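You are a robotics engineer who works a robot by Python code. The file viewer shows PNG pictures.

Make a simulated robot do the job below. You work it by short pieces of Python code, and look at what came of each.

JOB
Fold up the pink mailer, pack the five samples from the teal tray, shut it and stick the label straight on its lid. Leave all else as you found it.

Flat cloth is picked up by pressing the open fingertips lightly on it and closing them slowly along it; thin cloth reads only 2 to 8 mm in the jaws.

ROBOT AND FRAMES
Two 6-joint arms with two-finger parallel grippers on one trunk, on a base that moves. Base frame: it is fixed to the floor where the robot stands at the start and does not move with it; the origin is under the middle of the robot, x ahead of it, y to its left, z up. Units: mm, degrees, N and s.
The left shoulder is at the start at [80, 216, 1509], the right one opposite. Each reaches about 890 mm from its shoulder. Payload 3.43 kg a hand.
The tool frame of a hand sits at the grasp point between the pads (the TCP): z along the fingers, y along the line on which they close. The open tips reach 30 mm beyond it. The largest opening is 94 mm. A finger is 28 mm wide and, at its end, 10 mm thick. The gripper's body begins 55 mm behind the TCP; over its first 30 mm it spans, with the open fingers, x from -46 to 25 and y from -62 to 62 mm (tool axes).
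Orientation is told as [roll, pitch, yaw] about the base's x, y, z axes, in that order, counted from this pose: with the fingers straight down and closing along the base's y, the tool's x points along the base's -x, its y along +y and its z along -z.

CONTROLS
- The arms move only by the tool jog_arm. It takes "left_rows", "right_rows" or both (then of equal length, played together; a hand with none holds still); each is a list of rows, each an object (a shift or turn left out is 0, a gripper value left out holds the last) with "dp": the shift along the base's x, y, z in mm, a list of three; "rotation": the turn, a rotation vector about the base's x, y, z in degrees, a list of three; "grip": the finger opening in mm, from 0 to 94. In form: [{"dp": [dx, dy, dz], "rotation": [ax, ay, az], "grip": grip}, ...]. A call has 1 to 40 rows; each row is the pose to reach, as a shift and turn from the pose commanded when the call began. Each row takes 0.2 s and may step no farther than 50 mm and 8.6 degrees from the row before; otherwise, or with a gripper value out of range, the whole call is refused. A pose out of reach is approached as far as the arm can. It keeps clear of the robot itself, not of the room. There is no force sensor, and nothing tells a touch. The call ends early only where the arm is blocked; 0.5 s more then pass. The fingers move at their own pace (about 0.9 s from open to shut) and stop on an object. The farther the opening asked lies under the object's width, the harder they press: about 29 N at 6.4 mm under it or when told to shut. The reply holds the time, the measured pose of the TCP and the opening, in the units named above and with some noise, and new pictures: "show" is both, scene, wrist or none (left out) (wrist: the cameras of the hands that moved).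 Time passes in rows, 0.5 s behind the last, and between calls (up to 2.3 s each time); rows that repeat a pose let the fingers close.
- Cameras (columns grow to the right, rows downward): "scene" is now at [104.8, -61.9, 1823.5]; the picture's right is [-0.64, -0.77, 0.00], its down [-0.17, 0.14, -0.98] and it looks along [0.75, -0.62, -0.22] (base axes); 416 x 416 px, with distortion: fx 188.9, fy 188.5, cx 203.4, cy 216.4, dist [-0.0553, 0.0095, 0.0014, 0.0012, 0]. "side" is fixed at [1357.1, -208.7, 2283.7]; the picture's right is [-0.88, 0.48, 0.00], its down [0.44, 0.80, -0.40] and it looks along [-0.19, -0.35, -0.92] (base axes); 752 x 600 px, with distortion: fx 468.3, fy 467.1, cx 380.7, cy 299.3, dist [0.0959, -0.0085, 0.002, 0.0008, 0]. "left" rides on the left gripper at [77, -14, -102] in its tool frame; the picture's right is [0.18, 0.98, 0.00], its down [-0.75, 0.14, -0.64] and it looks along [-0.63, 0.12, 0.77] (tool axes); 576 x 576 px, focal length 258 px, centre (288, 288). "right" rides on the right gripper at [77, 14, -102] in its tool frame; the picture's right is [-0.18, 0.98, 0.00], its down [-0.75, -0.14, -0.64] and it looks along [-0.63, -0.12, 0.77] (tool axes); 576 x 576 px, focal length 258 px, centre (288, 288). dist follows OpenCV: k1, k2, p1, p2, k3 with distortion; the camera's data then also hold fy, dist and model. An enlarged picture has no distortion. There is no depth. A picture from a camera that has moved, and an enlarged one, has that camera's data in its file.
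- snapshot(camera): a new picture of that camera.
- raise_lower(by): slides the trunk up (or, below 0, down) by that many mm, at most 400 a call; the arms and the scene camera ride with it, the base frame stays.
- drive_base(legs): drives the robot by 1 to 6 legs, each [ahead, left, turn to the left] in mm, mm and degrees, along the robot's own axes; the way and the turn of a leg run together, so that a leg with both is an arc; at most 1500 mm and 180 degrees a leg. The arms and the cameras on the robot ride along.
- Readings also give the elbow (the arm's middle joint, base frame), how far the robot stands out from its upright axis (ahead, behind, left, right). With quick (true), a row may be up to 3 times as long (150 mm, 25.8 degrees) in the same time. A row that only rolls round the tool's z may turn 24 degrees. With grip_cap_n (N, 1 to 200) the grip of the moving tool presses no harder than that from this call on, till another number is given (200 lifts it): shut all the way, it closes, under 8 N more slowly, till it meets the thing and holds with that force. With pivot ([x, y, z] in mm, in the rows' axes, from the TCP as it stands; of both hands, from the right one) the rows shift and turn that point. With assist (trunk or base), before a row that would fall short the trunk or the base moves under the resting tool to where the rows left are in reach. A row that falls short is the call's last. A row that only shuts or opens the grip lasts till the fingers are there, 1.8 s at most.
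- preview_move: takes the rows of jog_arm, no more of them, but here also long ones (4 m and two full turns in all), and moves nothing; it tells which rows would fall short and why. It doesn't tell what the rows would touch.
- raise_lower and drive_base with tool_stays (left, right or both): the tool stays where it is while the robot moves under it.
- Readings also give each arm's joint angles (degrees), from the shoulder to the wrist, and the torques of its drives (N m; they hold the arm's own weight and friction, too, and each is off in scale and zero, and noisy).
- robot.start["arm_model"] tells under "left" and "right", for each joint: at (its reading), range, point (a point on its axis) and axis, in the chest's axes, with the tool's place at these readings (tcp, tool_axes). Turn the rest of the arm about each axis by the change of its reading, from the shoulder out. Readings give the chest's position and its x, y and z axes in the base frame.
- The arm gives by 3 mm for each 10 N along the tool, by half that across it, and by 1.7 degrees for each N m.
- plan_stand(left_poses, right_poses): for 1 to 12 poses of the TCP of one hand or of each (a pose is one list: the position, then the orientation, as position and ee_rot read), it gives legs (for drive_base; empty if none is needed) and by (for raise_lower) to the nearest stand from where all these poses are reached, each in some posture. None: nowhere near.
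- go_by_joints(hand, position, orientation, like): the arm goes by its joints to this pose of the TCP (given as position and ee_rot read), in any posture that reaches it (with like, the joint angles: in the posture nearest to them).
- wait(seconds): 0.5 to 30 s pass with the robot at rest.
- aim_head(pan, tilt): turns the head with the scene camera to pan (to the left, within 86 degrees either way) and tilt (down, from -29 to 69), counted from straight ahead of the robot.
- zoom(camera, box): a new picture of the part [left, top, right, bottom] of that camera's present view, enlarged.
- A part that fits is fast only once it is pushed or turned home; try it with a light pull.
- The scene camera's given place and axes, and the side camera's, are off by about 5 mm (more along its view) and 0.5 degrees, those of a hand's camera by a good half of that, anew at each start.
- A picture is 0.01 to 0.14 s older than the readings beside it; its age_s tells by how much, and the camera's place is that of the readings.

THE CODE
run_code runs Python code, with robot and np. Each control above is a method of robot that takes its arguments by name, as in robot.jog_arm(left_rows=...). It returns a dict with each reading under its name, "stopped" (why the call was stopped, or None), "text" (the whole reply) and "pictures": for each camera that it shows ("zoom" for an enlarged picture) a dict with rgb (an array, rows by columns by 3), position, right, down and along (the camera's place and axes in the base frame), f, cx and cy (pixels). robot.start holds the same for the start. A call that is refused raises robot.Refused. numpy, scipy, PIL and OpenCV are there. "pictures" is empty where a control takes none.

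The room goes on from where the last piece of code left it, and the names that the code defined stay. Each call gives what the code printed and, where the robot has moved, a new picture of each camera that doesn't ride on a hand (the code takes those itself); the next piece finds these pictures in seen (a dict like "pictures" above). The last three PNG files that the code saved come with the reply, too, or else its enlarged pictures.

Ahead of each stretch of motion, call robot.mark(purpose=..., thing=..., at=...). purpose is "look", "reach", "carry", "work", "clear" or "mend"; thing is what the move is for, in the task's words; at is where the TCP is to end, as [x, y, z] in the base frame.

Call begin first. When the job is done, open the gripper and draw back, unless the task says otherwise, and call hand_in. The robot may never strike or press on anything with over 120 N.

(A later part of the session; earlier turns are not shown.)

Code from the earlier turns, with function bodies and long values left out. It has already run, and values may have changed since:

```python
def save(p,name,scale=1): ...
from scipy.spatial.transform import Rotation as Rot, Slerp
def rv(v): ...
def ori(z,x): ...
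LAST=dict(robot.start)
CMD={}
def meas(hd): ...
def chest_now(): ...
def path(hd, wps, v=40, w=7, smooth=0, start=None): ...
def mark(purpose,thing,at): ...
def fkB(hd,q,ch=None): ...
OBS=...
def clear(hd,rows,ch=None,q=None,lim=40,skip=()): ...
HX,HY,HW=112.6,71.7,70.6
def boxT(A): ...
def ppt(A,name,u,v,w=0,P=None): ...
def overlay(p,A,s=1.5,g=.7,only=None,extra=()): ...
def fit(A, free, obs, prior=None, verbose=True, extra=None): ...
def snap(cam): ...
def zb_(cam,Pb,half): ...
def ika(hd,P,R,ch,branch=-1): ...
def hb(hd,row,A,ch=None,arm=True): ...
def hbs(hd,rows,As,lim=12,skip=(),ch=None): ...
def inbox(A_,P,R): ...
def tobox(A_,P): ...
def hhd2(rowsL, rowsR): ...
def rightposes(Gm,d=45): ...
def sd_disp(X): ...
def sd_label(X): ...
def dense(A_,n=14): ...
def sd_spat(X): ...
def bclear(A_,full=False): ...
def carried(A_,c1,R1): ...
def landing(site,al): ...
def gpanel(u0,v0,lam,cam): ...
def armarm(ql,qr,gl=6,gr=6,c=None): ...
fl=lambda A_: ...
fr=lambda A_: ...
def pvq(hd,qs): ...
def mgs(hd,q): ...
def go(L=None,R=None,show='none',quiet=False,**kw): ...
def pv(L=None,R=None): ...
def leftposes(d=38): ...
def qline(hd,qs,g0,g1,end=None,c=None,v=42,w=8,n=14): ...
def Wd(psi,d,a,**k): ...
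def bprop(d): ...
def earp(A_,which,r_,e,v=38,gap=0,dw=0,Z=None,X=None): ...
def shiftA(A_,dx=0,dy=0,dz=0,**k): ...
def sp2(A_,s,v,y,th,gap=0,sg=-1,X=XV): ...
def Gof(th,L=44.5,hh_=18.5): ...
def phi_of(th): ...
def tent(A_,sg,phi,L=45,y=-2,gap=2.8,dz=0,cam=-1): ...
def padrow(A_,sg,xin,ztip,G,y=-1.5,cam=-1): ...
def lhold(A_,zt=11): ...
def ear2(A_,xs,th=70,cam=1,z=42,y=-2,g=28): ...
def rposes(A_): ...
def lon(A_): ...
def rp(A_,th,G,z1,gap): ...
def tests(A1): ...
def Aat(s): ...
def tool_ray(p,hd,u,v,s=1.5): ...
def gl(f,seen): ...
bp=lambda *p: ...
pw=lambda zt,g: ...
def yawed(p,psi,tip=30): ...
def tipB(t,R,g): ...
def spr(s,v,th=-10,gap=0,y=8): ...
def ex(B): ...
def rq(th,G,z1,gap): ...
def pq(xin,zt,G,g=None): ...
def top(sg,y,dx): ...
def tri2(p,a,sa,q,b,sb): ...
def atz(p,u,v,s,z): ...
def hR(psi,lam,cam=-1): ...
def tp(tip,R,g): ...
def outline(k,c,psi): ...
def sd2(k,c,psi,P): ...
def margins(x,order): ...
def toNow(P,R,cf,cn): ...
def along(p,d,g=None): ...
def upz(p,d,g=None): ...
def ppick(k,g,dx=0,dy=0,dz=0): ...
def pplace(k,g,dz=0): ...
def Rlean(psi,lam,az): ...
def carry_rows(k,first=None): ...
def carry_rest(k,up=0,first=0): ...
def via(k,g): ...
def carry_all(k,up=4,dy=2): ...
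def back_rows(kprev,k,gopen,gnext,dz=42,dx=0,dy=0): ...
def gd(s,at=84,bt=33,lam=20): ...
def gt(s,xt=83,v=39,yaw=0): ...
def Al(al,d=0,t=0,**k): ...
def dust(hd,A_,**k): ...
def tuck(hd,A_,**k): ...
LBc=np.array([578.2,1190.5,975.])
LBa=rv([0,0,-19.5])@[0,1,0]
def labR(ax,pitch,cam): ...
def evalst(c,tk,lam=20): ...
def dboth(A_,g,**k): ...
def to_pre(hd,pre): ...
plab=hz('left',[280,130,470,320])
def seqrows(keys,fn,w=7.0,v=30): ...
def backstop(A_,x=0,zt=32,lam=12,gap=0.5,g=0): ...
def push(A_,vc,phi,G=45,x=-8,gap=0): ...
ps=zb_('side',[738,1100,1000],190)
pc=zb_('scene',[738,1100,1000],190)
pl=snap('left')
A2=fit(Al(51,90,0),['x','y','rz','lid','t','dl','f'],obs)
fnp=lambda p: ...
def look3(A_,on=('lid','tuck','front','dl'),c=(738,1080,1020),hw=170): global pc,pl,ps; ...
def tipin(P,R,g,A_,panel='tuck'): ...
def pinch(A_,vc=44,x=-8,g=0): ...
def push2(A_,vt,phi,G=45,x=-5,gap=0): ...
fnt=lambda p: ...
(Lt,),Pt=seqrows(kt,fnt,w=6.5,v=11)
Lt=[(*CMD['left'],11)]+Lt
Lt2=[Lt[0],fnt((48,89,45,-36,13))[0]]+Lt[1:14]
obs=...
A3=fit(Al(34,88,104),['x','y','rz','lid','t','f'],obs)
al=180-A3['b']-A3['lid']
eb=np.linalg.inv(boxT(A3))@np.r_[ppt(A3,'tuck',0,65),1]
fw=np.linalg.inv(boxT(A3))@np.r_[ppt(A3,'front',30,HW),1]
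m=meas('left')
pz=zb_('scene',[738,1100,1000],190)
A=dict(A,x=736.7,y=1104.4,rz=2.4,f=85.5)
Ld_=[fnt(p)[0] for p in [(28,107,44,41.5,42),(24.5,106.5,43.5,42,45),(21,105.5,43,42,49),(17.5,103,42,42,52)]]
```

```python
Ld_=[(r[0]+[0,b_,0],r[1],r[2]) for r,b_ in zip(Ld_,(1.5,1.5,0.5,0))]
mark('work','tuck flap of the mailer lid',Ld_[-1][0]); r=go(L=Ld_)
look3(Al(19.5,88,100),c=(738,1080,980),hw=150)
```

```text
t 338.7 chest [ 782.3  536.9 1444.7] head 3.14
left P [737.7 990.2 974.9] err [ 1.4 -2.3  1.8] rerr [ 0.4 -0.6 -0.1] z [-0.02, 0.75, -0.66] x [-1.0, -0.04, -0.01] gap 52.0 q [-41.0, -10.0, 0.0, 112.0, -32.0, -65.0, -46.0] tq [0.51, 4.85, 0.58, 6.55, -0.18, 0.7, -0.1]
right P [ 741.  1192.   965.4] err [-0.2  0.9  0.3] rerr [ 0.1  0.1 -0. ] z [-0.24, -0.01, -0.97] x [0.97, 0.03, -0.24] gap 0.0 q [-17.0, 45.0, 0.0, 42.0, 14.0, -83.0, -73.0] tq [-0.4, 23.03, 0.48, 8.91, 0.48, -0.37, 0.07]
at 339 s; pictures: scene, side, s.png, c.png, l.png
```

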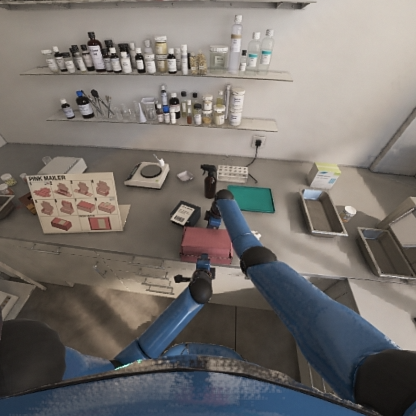

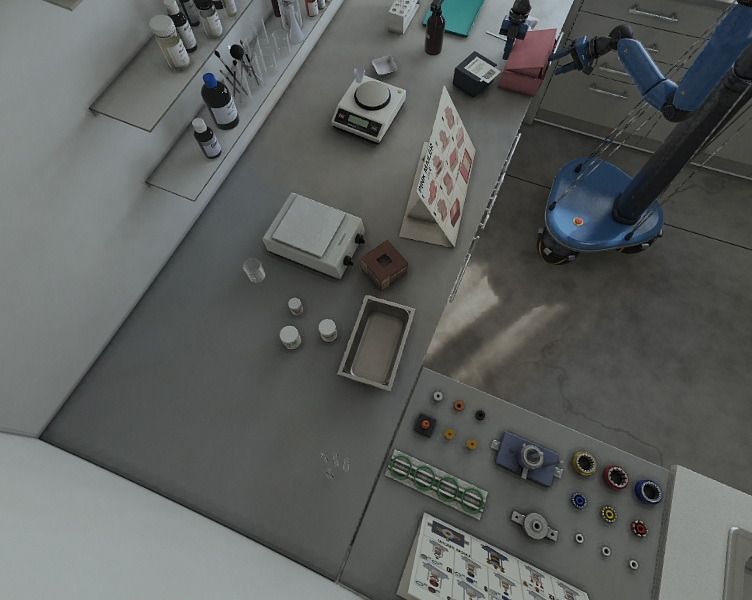

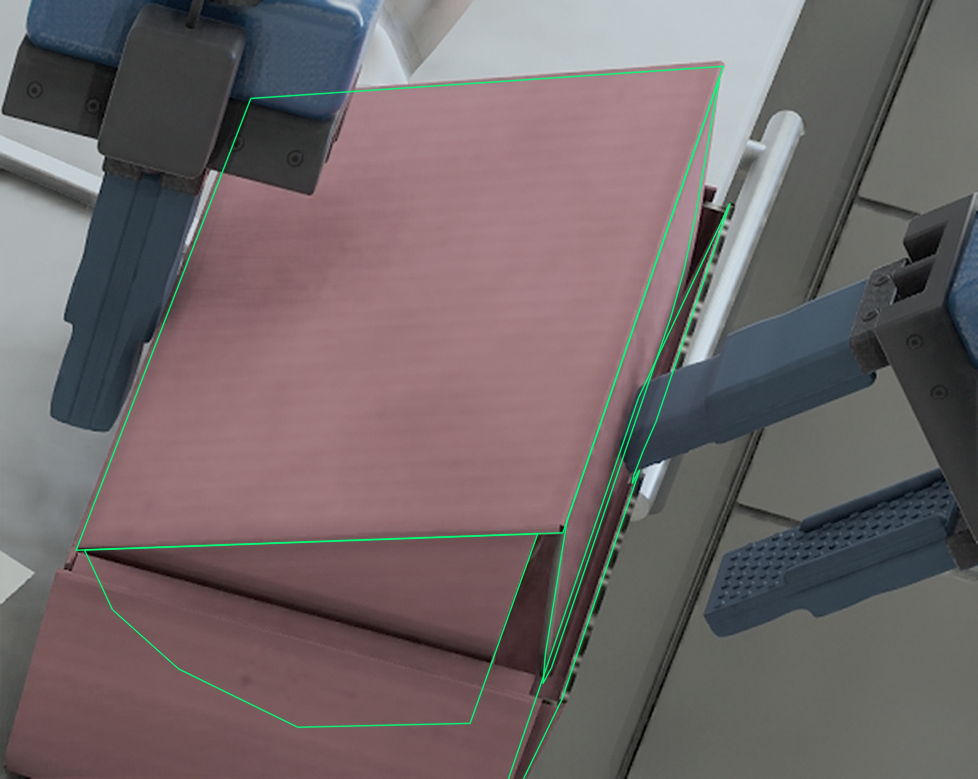

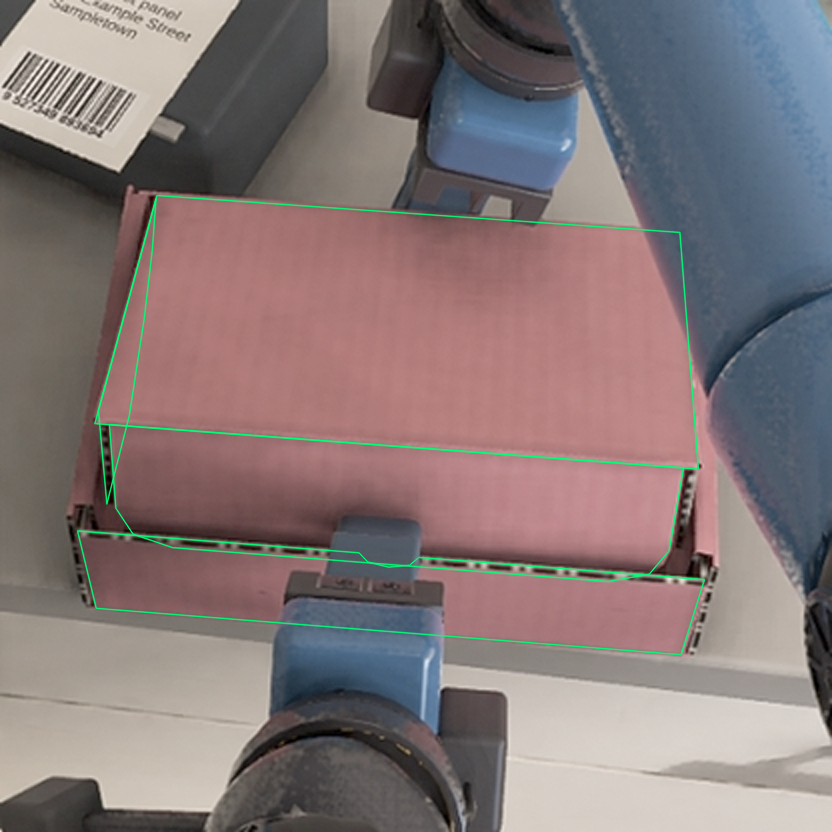

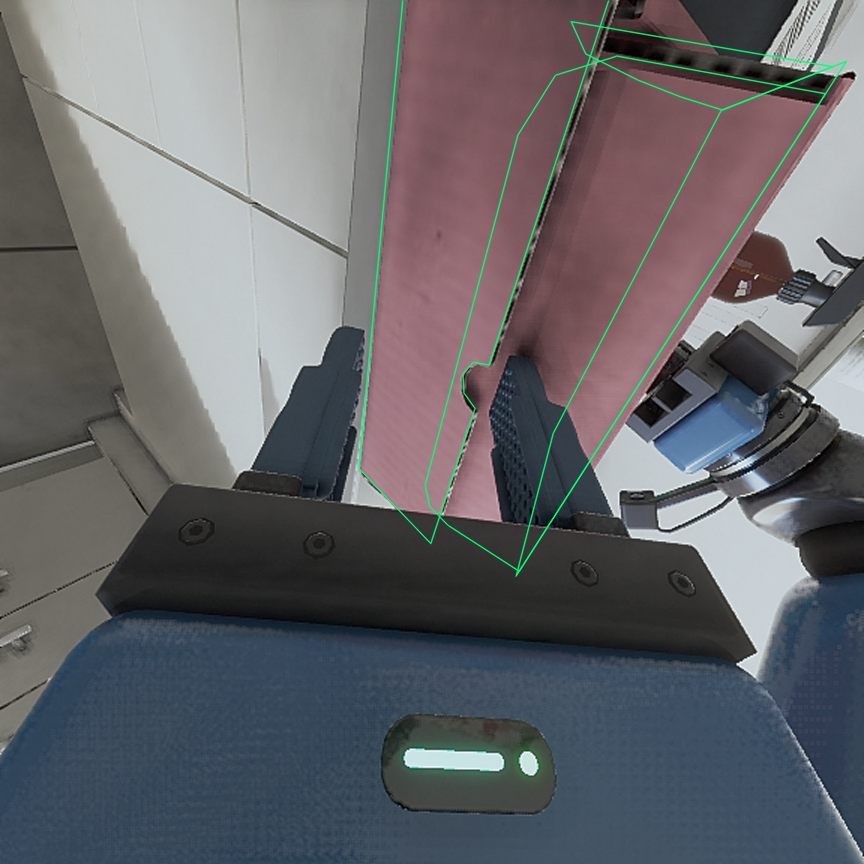

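```python
cc=chest_now()
Ac=Al(0,88,88); print(ppt(Ac,'lid',0,0),ppt(Ac,'lid',0,140),HX,HY,HW)
def dab(A_,x,y,z,g=0,yaw=0):
    """right fingertips upright at box x,y; z above the shut lid's top face"""
    return (*inbox(A_,[x,y,HW+1.25+z+30],rv([0,0,yaw])@ori([0,0,-1],[1,0,0])),g)
for y in (-45,-10,45):
    r_=dab(A,20,y,0); print(r_[0].round(),np.round(ika('right',r_[0],r_[1],cc)))
Pr,Rr=CMD['right']; d0=dab(A,15,-10,0)
Rw=[(Pr+[0,5,25],None,0),(Pr+[3,2,62],None,0),dab(A,10,45,42),dab(A,15,0,44),dab(A,15,-10,30)]
Ra=path('right',Rw,v=30,smooth=0.5); Rb=path('right',[dab(A,15,-10,3)],v=10,start=Ra[-1])
A20=Al(20,88,100)
print(len(Ra),len(Rb)); 
def dense(rows,start,k=4):
    out=[];pr=start
    for r_ in rows:
        S=Slerp([0,1],Rot.from_matrix(np.array([pr[1],r_[1]])))
        for s in np.arange(1,k+1)/k: out.append((pr[0]*(1-s)+r_[0]*s,S(s).as_matrix(),pr[2]*(1-s)+r_[2]*s))
        pr=r_
    return out
print([round(float(min(hb('right',r_,A20,arm=False).values())),1) for r_ in dense(Ra,(Pr,Rr,0),2)])
Pl,Rl=CMD['left']; Lb=path('left',[(Pl+[0,-10,2],None,52,10),(Pl+[-12,-34,10],rv([6,0,0])@Rl,45,14)])
hhd2(Lb,Ra+Rb); clear('right',Ra+Rb); pv(Lb,Ra+Rb)
```

```text
[ 733.7 1175.2  971.6] [ 739.6 1035.3  971.6] 112.6 71.7 70.6
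[ 759. 1060. 1003.] [ -25.   24.    0.   87.    0. -111.  -64.]
[ 757. 1095. 1003.] [ -24.   29.    0.   78.    0. -108.  -66.]
[ 755. 1150. 1003.] [ -21.   39.    0.   62.    0. -101.  -68.]
7 3
[-0.5, 4.7, 5.8, 14.4, 19.5, 24.8, 25.7, 26.6, 25.4, 24.3, 20.1, 15.8, 6.8, -2.2]
   L-R {}
right n 10 ikerr 0.0 jump 7 min [ -24.   30.    0.   46.    0. -112.  -72.] max [-16.  45.   0.  81.  13. -88. -65.] end [ -24.   30.    0.   78.    0. -108.  -65.]
  clearances {}
  preview: every row is in reach
at 339 s; pictures: scene, side
```

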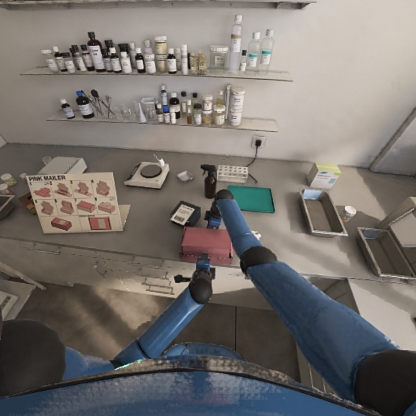

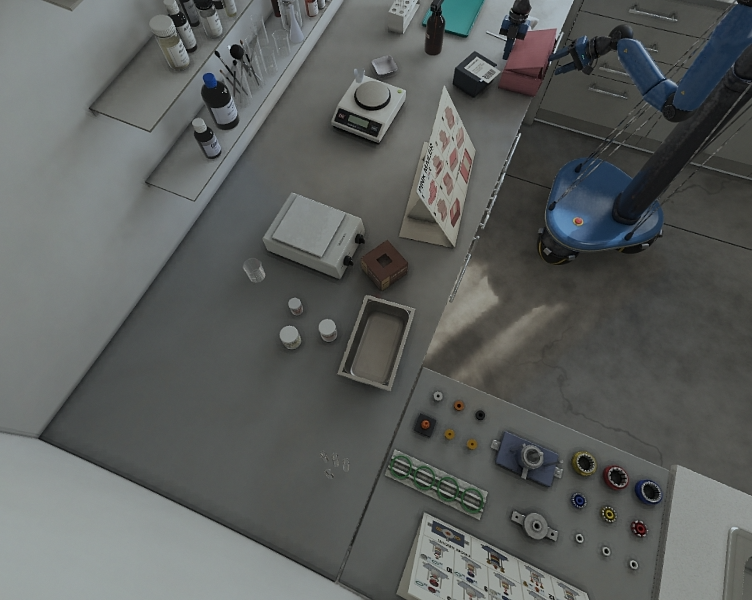

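```python
Rw=[(Pr+[0,6,25],None,0),(Pr+[3,3,62],None,0),dab(A,10,45,42),dab(A,15,2,45),dab(A,15,-5.5,33)]
Ra=path('right',Rw,v=30,smooth=0.5)
Rb=[dab(A,15,71-90*np.cos(np.radians(a))+8,90*np.sin(np.radians(a))) for a in (14,8,3,1)]
Lb2=[(Pl,Rl,52)]*3+Lb
mark('work','lid of the mailer',Rb[-1][0]); r=go(L=Lb2,R=Ra+Rb)
look3(Al(1,88,90),c=(738,1090,960),hw=150)
```

```text
t 341.8 chest [ 782.6  536.9 1444.7] head 3.15
left P [724.  958.1 984.7] err [-0.4 -0.4  1.6] rerr [-0.2 -0.1 -0.1] z [-0.03, 0.81, -0.59] x [-1.0, -0.04, -0.01] gap 44.8 q [-45.0, -17.0, 0.0, 117.0, -39.0, -62.0, -39.0] tq [0.11, 2.72, -0.56, 7.18, -0.53, 0.63, 0.13]
right P [ 751.1 1094.  1005.8] err [-1.  -0.1  1.4] rerr [ 0.1 -0.1  0. ] z [0.0, 0.0, -1.0] x [1.0, 0.04, 0.0] gap 0.0 q [-24.0, 30.0, 0.0, 79.0, 0.0, -108.0, -65.0] tq [0.19, 17.81, 0.5, 8.32, 0.12, 0.0, 0.04]
at 342 s; pictures: scene, side, s.png, c.png, l.png
```

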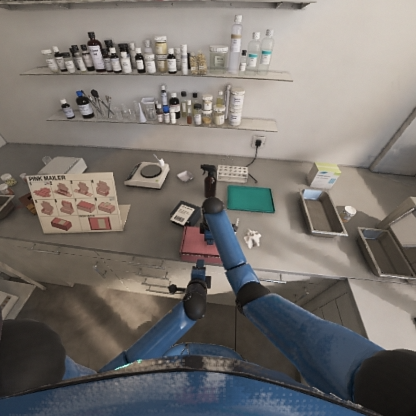

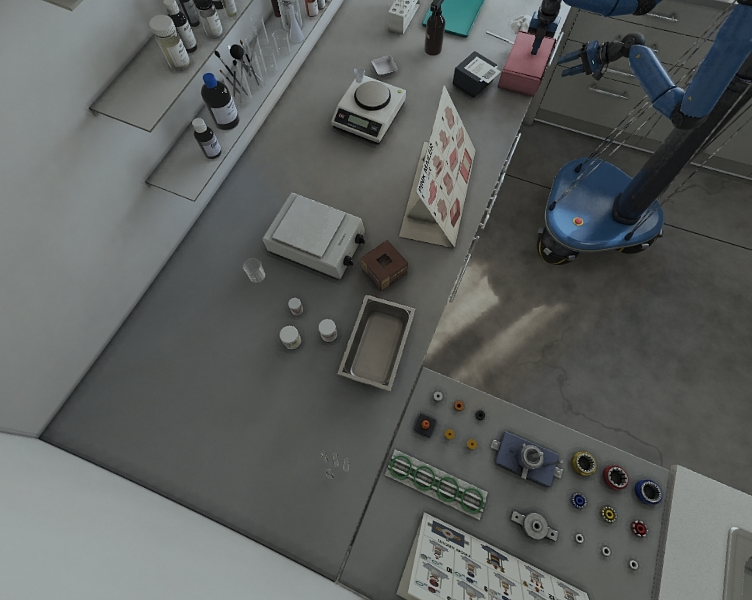

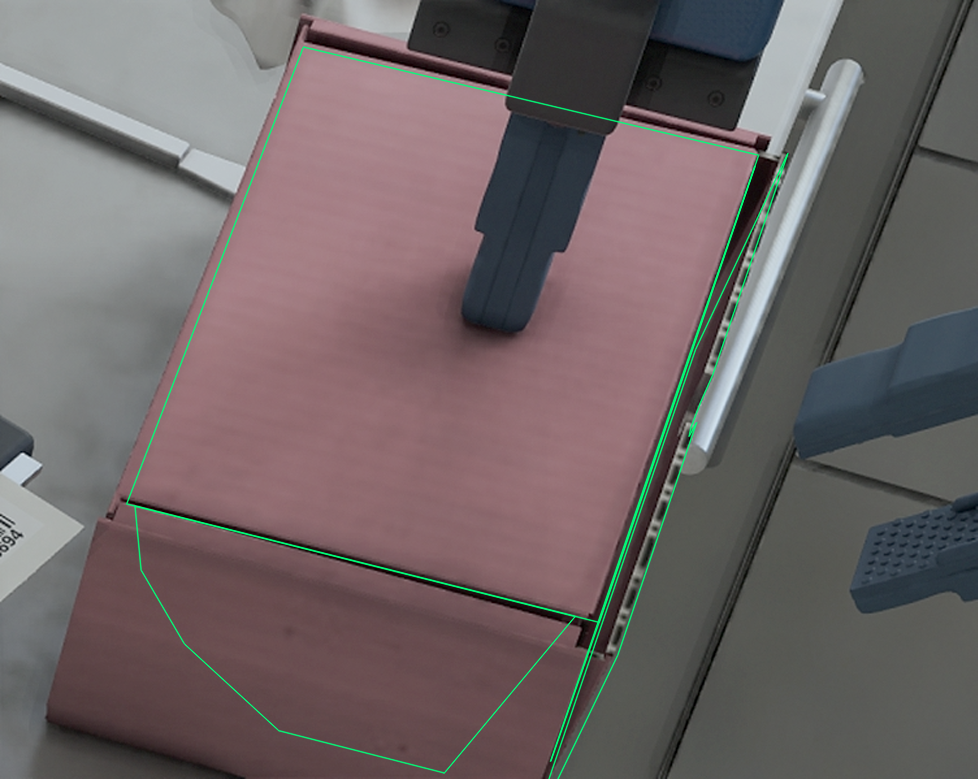

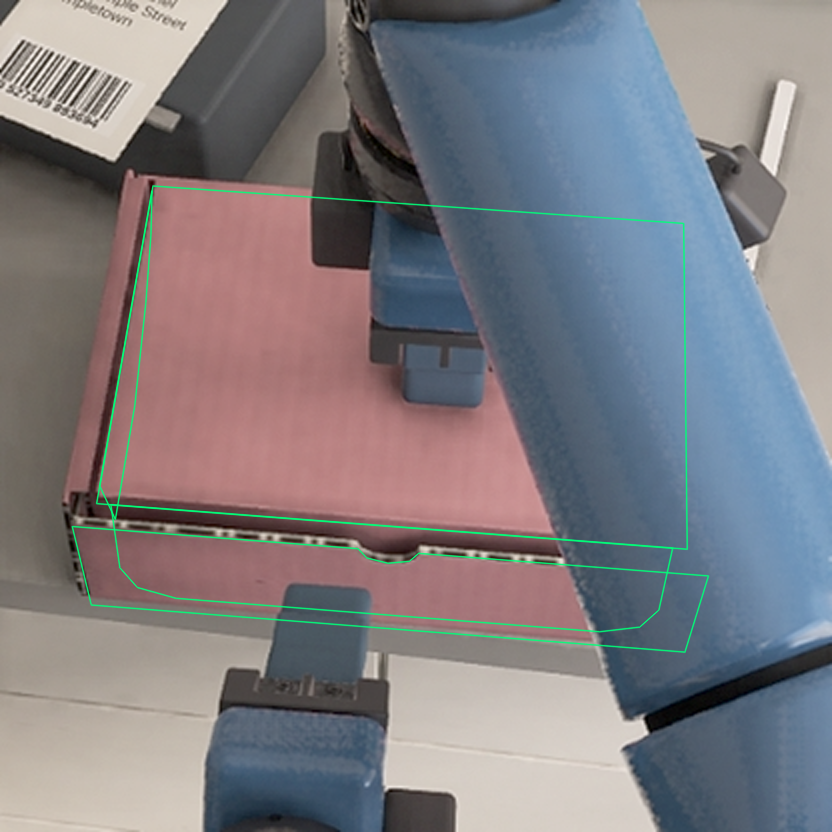

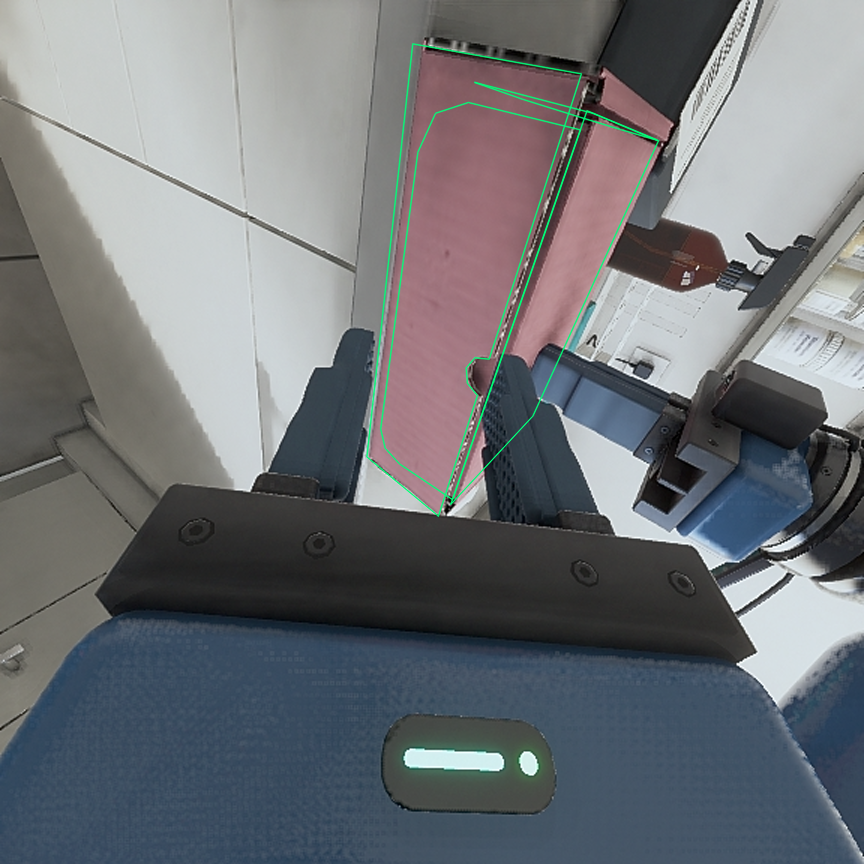

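```python
LC=np.array([(542,1203,975),(614.5,1178,975),(652.3,1286.5,975),(580.6,1311,975)],float)
pa=zb_('side',[595,1235,965],85); pb=zb_('scene',[595,1235,965],95)
save(overlay(pa,None,1.3,0.7,extra=[LC]),'s.png'); save(overlay(pb,None,2.2,0.8,extra=[LC]),'c.png'); save(overlay(plab,None,1.5,0.8,extra=[LC]),'l.png')
print(LBc,LBa,OBS['disp'])
```

```text
[ 578.2 1190.5  975. ] [0.3 0.9 0. ] (530, 685, 1176, 1350, 900, 978)
at 342 s; pictures: s.png, c.png, l.png
```

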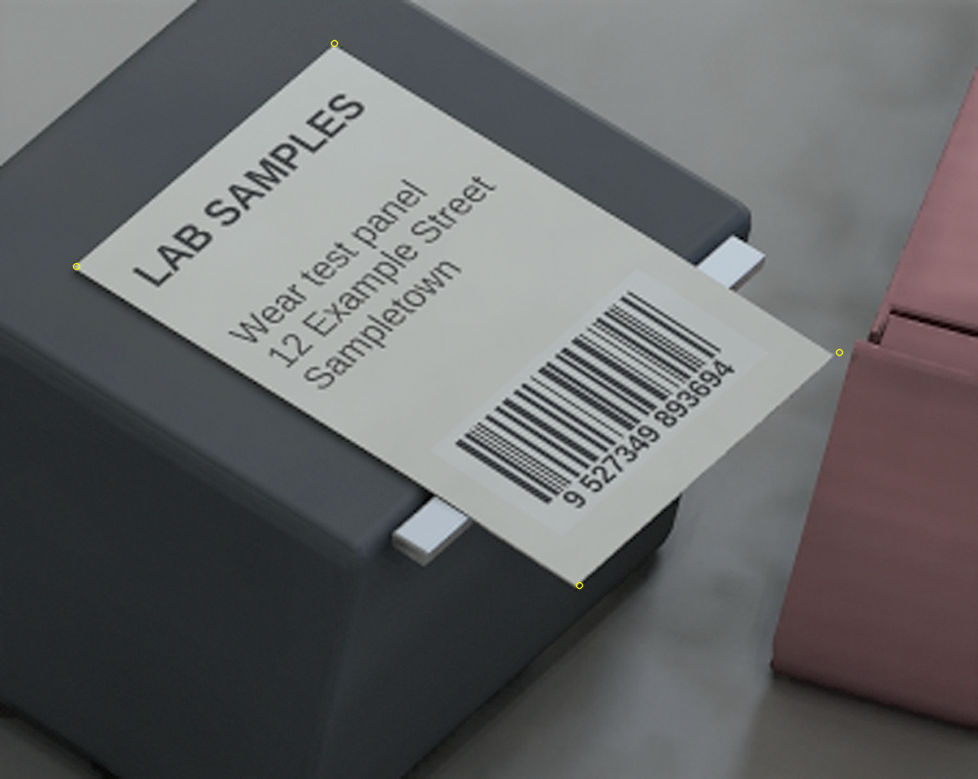

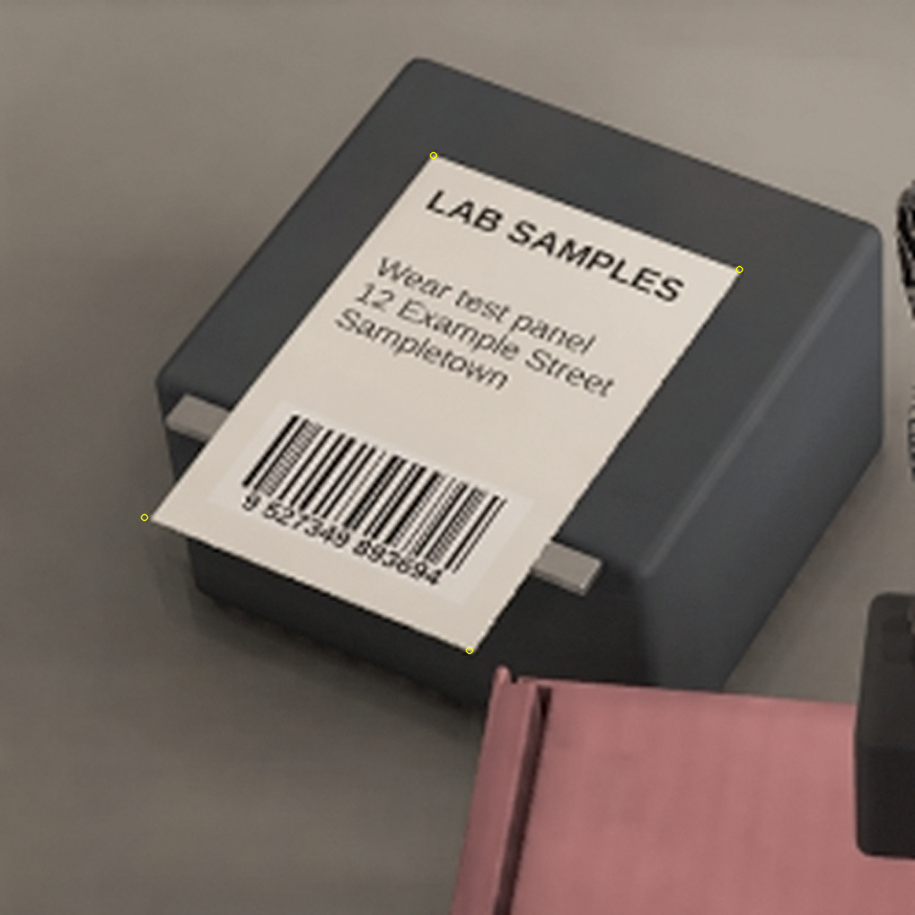

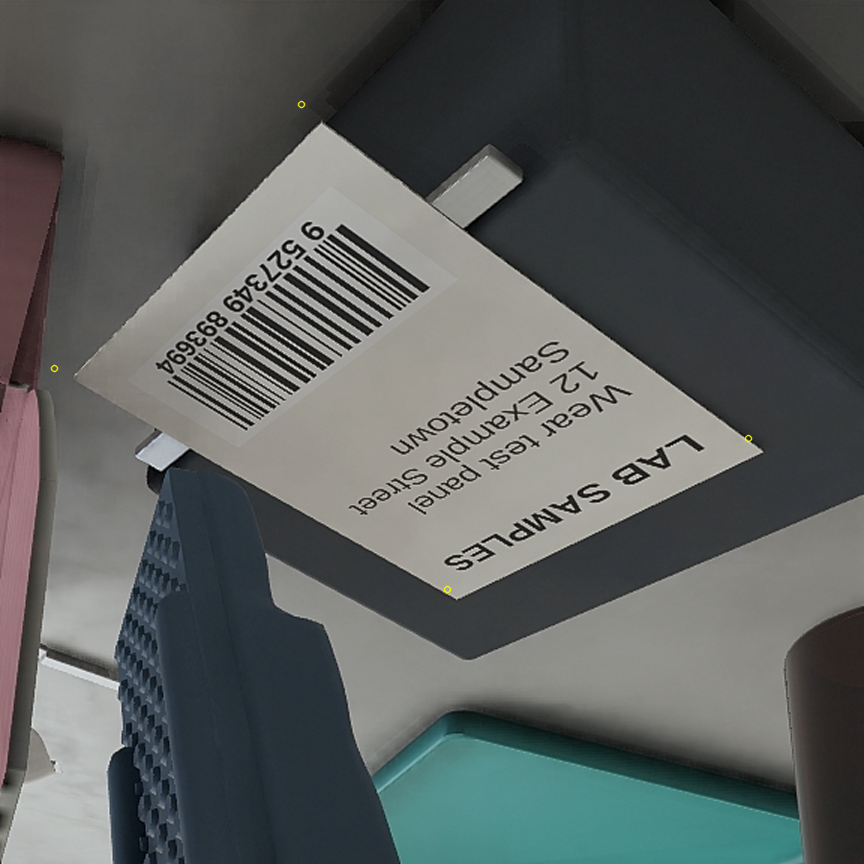

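```python
cs={'FL':((580,585),(151,521)),'FR':((833,356),(471,652)),'BR':((335,46),(741,270)),'BL':((77,267),(434,156))}
for k,(a,b) in cs.items(): print(k,tri2(pa,a,1.3,pb,b,2.2))
RL=labR(LBa,0,-1); print(RL.round(2))
def lgr(ins,g,dz=0): return tp(LBc+LBa*ins+[0,0,dz],RL,g)
q0=np.array(LAST['left_joint angles'])
for ins in (-35,17):
    r_=lgr(ins,20); print(r_[0].round(),[np.round(ika('left',r_[0],r_[1],cc,b)) for b in (-1,1)])
Rlay=boxT(A)[:3,:3]@labR(np.array([0,1.,0]),10,-1); r_=tp(inbox(A,[20,-37,HW+13],np.eye(3))[0],Rlay,0); print(r_[0].round(),[np.round(ika('left',r_[0],r_[1],cc,b)) for b in (-1,1)], q0.round())
```

```text
FL (array([ 543.4, 1203.1,  973.8]), 0.0)
FR (array([ 614.8, 1178.8,  973.6]), 0.3)
BR (array([ 652.7, 1286.4,  974.4]), 0.5)
BL (array([ 580.9, 1311. ,  974.7]), 0.1)
[[-0.9 -0.   0.3]
 [ 0.3  0.   0.9]
 [-0.   1.   0. ]]
[ 557. 1129.  975.] [array([ 10.,   0.,   0.,  77., 110., -34., 157.]), array([ 10.,   0.,   0.,  77., -70.,  34., -23.])]
[ 574. 1178.  975.] [array([  5.,   8.,   0.,  67., 115., -31., 151.]), array([  5.,   8.,   0.,  67., -65.,  31., -29.])]
[ 759. 1039.  990.] [array([-45.,  -7.,   0.,  93., -79., -44.,  -6.]), array([-45.,  -7.,   0.,  93., 101.,  44., 174.])] [-45. -17.   0. 117. -39. -62. -39.]
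at 342 s; pictures: none, as the robot has not moved
```

```python
LBc=np.array([579.1,1191.0,973.9]); a_=np.array([652.7+580.9-543.4-614.8,1286.4+1311-1203.1-1178.8,0]); LBa=a_/np.linalg.norm(a_); RL=labR(LBa,0,-1); print(np.degrees(np.arctan2(LBa[0],LBa[1])))
pre=lgr(-22,24); qp=ika('left',pre[0],pre[1],cc,1)
p2=lgr(-100,24,3); q2=ika('left',p2[0],p2[1],cc,1); print(np.round(q2),p2[0])
A=dict(A,y=1107.0); Ac=Al(0,88,88)
for qm in ([-15,-22,0,110,-58,-8,-28],[-12,-20,0,105,-60,0,-28]):
    print(fkB('left',np.array(qm,float),cc)[0].round())
    Lq=qline('left',[q0,qm,qp],45,24,end=pre,v=45,w=7.5); print(len(Lq),[tuple(r[0].round().astype(int).tolist()) for r in Lq])
    D=dense(Lq,(*CMD['left'],45)); print(min(min(hb('left',r_,Ac,arm=False).values()) for r_ in D[4:]))
    Q=clear('left',Lq); print(Q.round()[:, [0,1,3,4,5,6]].astype(int).tolist())
pv(L=Lq)
```

```text
19.284124542051472
[ 16.  -8.   0.  86. -75.  40. -19.] [ 536.2 1068.3  976.9]
[ 625. 1018. 1025.]
8 [(696, 974, 994), (671, 990, 1005), (650, 1005, 1017), (631, 1015, 1024), (615, 1032, 1017), (602, 1069, 998), (586, 1106, 983), (562, 1142, 974)]
3.4527942426713736
left n 8 ikerr 0.0 jump 16 min [-39. -22.   0.  74. -68. -51. -36.] max [  8.   2.   0. 116. -43.  33. -25.] end [  8.   2.   0.  74. -68.  33. -25.]
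  clearances {'bench': (11, 'hand', 7)}
[[-39, -19, 116, -43, -51, -36], [-33, -21, 115, -48, -40, -33], [-26, -22, 114, -52, -28, -31], [-18, -22, 111, -56, -14, -29], [-9, -20, 105, -61, 3, -27], [-2, -13, 95, -64, 15, -26], [3, -6, 85, -66, 24, -26], [8, 2, 74, -68, 33, -25]]
[ 629. 1028. 1009.]
8 [(707, 978, 999), (688, 997, 1012), (668, 1013, 1021), (646, 1025, 1021), (623, 1032, 1003), (607, 1069, 986), (588, 1107, 977), (562, 1142, 974)]
-7.8321788658827245
left n 8 ikerr 0.0 jump 19 min [-40. -20.   0.  74. -68. -52. -37.] max [  8.   2.   0. 116. -43.  33. -25.] end [  8.   2.   0.  74. -68.  33. -25.]
  clearances {'bench': (11, 'hand', 7)}
[[-40, -18, 116, -43, -52, -37], [-35, -19, 115, -47, -42, -35], [-28, -20, 113, -51, -29, -32], [-20, -20, 109, -56, -14, -30], [-9, -19, 103, -61, 5, -27], [-2, -12, 93, -65, 17, -26], [3, -5, 84, -67, 25, -26], [8, 2, 74, -68, 33, -25]]
  preview: every row is in reach
at 342 s; pictures: scene, side
```

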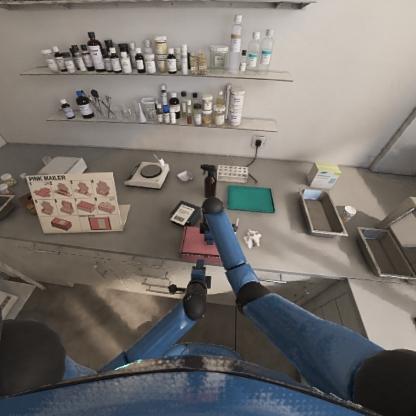

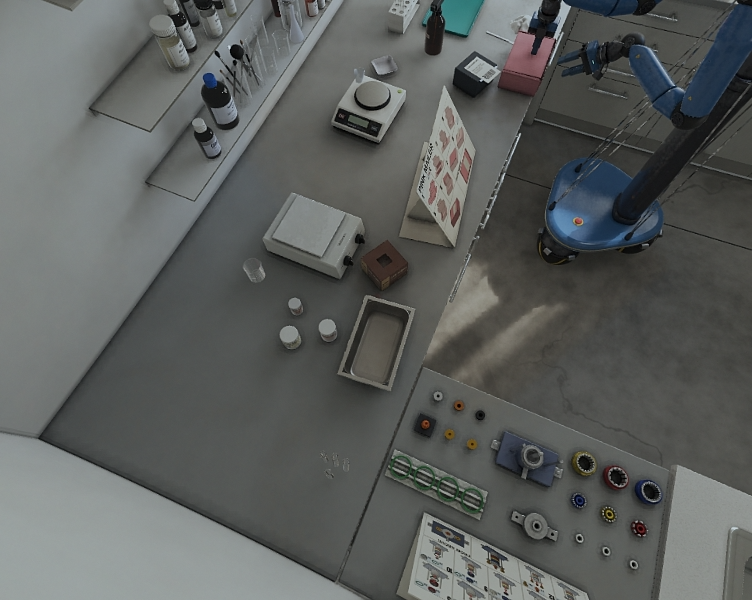

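```python
RL=labR(LBa,1.5,-1)
pre=lgr(-22,24); qp=ika('left',pre[0],pre[1],cc,1)
p2=lgr(-85,24,5); p2=(p2[0]+[14,0,0],p2[1],24); q2=ika('left',p2[0],p2[1],cc,1); print(np.round(q2),p2[0])
for qm in ([-14,-27,0,115,-56,-10,-30],[-12,-26,0,112,-57,-8,-30]):
    print(fkB('left',np.array(qm,float),cc)[0].round())
    Lq=qline('left',[q0,qm,q2,qp],45,24,end=pre,v=38,w=7.5); print(len(Lq),[tuple(r[0].round().astype(int).tolist()) for r in Lq])
    D=dense(Lq,(*CMD['left'],45)); print(min(min(hb('left',r_,Ac,arm=False).values()) for r_ in D[4:]))
    Q=clear('left',Lq); print(Q.round()[:, [0,1,3,4,5,6]].astype(int).tolist())
Rh=[dab(A,15,-13.5,-1),dab(A,15,-13.5,-3.5),dab(A,15,-13.5,-3.5)]
print(Rh[0][0]-CMD['right'][0])
Rh+=path('right',[dab(A,15,-12,12),dab(A,35,55,55)],v=25,smooth=0.4,start=Rh[-1])
clear('right',Rh); hhd2(Lq,Rh); pv(Lq,Rh)
```

```text
[ 12.  -8.   0.  87. -77.  35. -17.] [ 555.1 1082.5  979.7]
[ 606.  989. 1030.]
10 [(687, 961, 980), (652, 968, 986), (628, 977, 1002), (612, 986, 1022), (599, 996, 1039), (587, 1017, 1033), (573, 1043, 1010), (559, 1070, 987), (555, 1105, 975), (562, 1142, 975)]
21.942469712875205
left n 10 ikerr 0.0 jump 16 min [-39. -27.   0.  76. -77. -52. -38.] max [ 11.   2.   0. 117. -42.  35. -17.] end [  8.   2.   0.  76. -73.  32. -21.]
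  clearances {'bench': (13, 'hand', 9)}
[[-39, -21, 117, -42, -52, -38], [-31, -25, 116, -46, -39, -36], [-24, -26, 116, -50, -27, -33], [-17, -27, 115, -54, -15, -31], [-9, -26, 113, -59, -2, -28], [0, -22, 107, -67, 15, -23], [8, -16, 98, -73, 28, -19], [11, -10, 90, -77, 34, -17], [11, -4, 82, -76, 35, -18], [8, 2, 76, -73, 32, -21]]
[ 599.  994. 1014.]
10 [(689, 963, 981), (654, 971, 984), (627, 981, 995), (608, 990, 1008), (594, 998, 1018), (584, 1017, 1017), (572, 1043, 1002), (558, 1072, 984), (555, 1106, 975), (562, 1142, 975)]
14.422110720402216
left n 10 ikerr 0.0 jump 15 min [-39. -26.   0.  76. -77. -53. -38.] max [ 11.   2.   0. 116. -42.  35. -17.] end [  8.   2.   0.  76. -73.  32. -21.]
  clearances {'bench': (13, 'hand', 9)}
[[-39, -20, 116, -42, -53, -38], [-32, -24, 116, -45, -41, -36], [-24, -25, 115, -50, -28, -34], [-16, -26, 113, -54, -15, -32], [-8, -25, 111, -59, -1, -29], [0, -22, 105, -67, 14, -24], [8, -16, 97, -73, 28, -19], [11, -9, 89, -77, 35, -17], [11, -4, 82, -76, 34, -18], [8, 2, 76, -73, 32, -21]]
[ 0.1  0.1 -2.6]
right n 7 ikerr 0.0 jump 4 min [ -24.   29.    0.   67.    0. -109.  -70.] max [ -20.   41.    0.   78.    0. -107.  -65.] end [ -20.   41.    0.   67.    0. -108.  -70.]
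  clearances {}
   L-R {}
  preview: every row is in reach
at 342 s; pictures: scene, side
```

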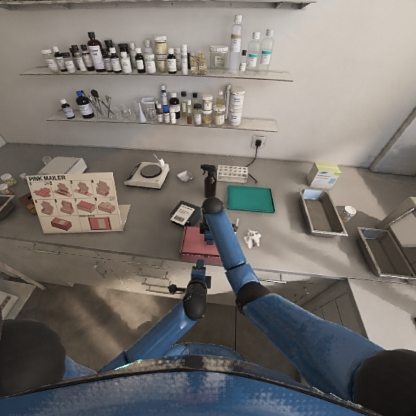

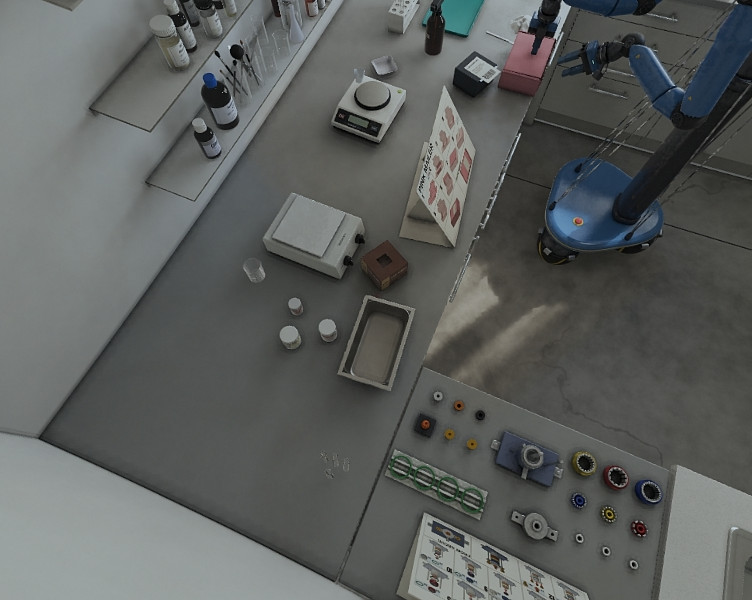

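```python
mark('work','lid of the mailer',Rh[1][0]); r=go(R=Rh[:2])
look3(Al(-1,88,88),c=(738,1090,960),hw=150)
```

```text
t 342.5 chest [ 782.3  537.5 1444.6] head 3.14
left P [723.9 957.6 984.7] err [-0.4 -0.9  1.6] rerr [ 0.  -0.1 -0.1] z [-0.03, 0.81, -0.59] x [-1.0, -0.04, -0.01] gap 44.8 q [-45.0, -17.0, 0.0, 117.0, -39.0, -62.0, -39.0] tq [0.39, 2.63, 0.19, 7.78, -0.47, 0.6, 0.09]
right P [ 751.4 1093.9 1001.2] err [-0.8 -0.3  1.9] rerr [ 0.1 -0.1  0.1] z [0.0, 0.0, -1.0] x [1.0, 0.04, 0.0] gap 0.0 q [-24.0, 30.0, 0.0, 78.0, 0.0, -107.0, -65.0] tq [0.42, 16.04, 0.67, 6.55, 0.01, 0.77, 0.05]
at 343 s; pictures: scene, side, s.png, c.png, l.png
```

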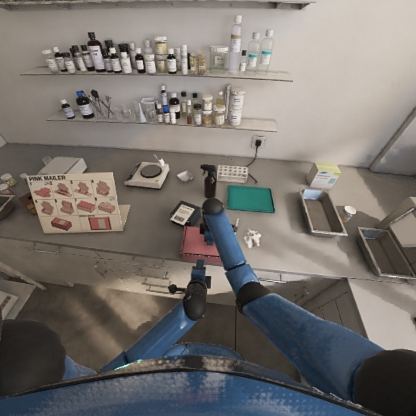

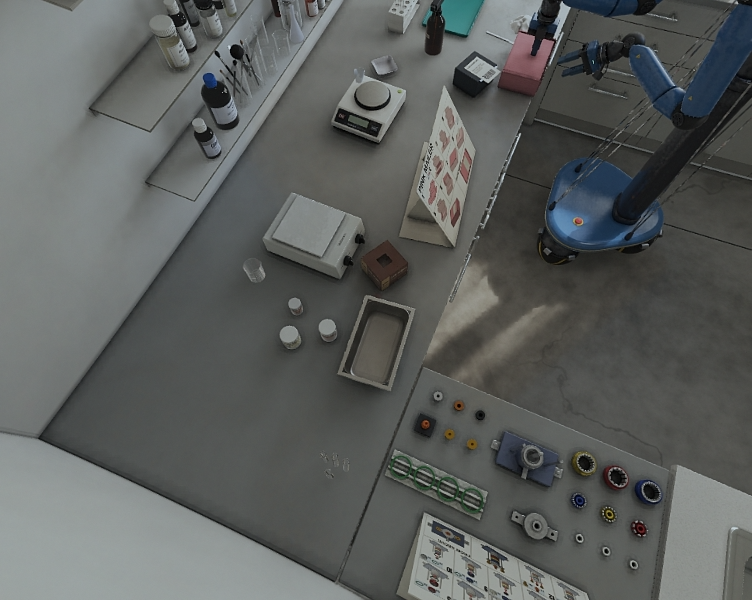

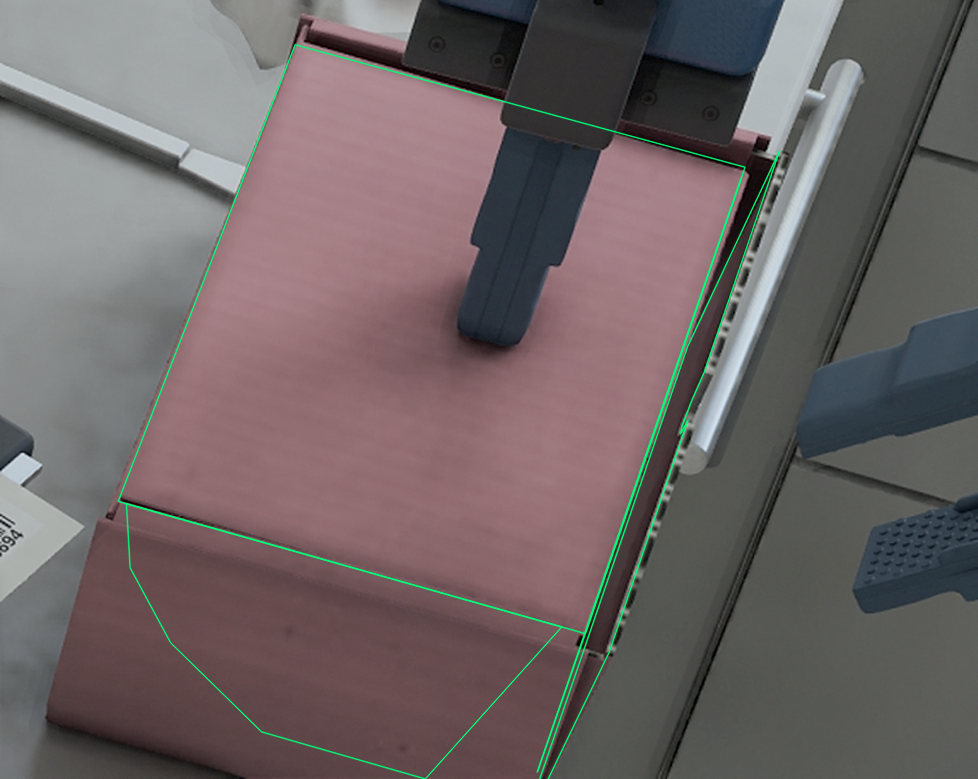

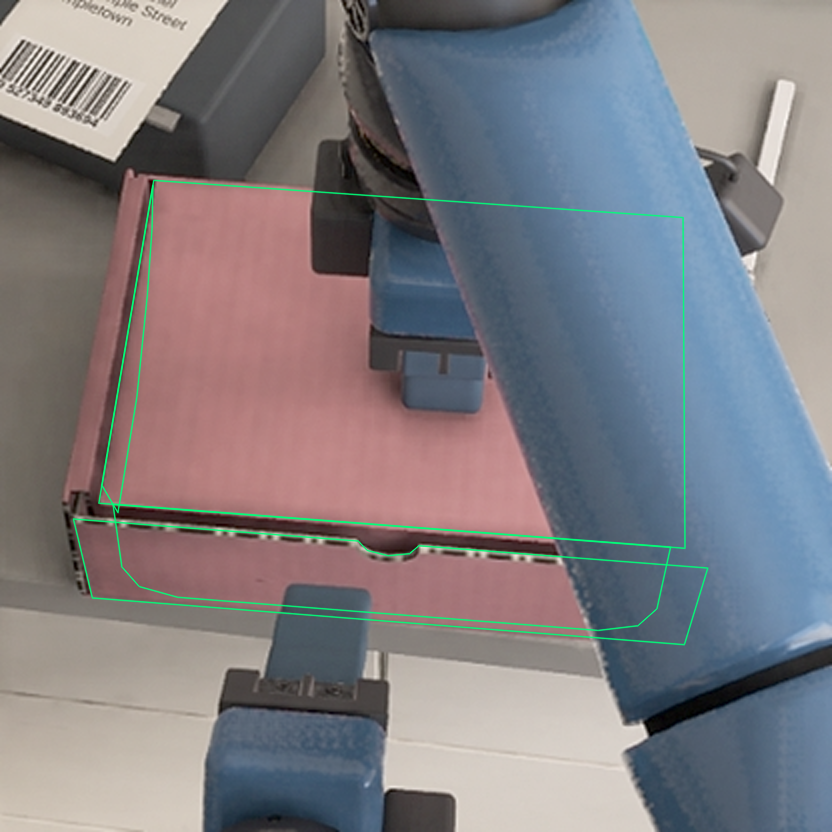

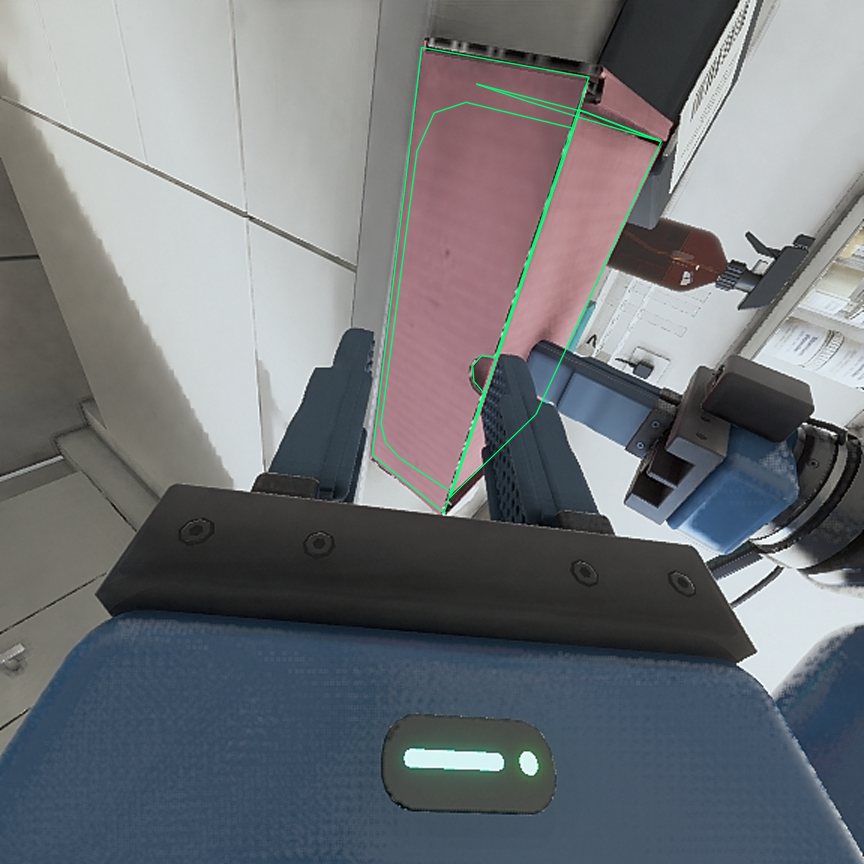

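```python
Lq=qline('left',[np.array(LAST['left_joint angles']),[-14,-27,0,115,-56,-10,-30],q2,qp],45,24,end=pre,v=38,w=7.5)
Ru=path('right',[dab(A,15,-12,12),dab(A,35,55,55)],v=25,smooth=0.4)
mark('reach','label',pre[0]); r=go(L=Lq,R=Ru)
LC=np.array([(543.4,1203.1,973.8),(614.8,1178.8,973.6),(652.7,1286.4,974.4),(580.9,1311,974.7)])
pl=snap('left'); save(overlay(pl,None,1.5,0.8,extra=[LC]),'l.png')
ps=zb_('side',[680,1130,960],190); save(overlay(ps,Al(0,88,88),1.3,0.7,only=['lid','front','sl']),'s.png')
pc=zb_('scene',[680,1130,960],190); save(overlay(pc,Al(0,88,88),2,0.8,only=['lid','front']),'c.png')
```

```text
t 346.3 chest [ 782.1  538.5 1443.7] head 3.15
left P [ 560.  1142.6  975.6] err [-1.9  0.6  0.9] rerr [ 0.2 -0.2 -0.4] z [0.34, 0.94, -0.02] x [-0.94, 0.34, -0.0] gap 24.1 q [9.0, 2.0, 0.0, 76.0, -74.0, 33.0, -20.0] tq [0.84, 7.13, -0.13, 8.16, 0.49, 0.39, 0.07]
right P [ 767.8 1164.3 1057.7] err [-1.6  0.8 -0.1] rerr [ 0.  -0.1  0.1] z [0.0, 0.0, -1.0] x [1.0, 0.04, 0.0] gap 0.0 q [-20.0, 42.0, 0.0, 67.0, 0.0, -108.0, -70.0] tq [0.28, 23.36, 0.42, 9.42, 0.02, 0.03, 0.05]
at 346 s; pictures: scene, side, l.png, s.png, c.png
```

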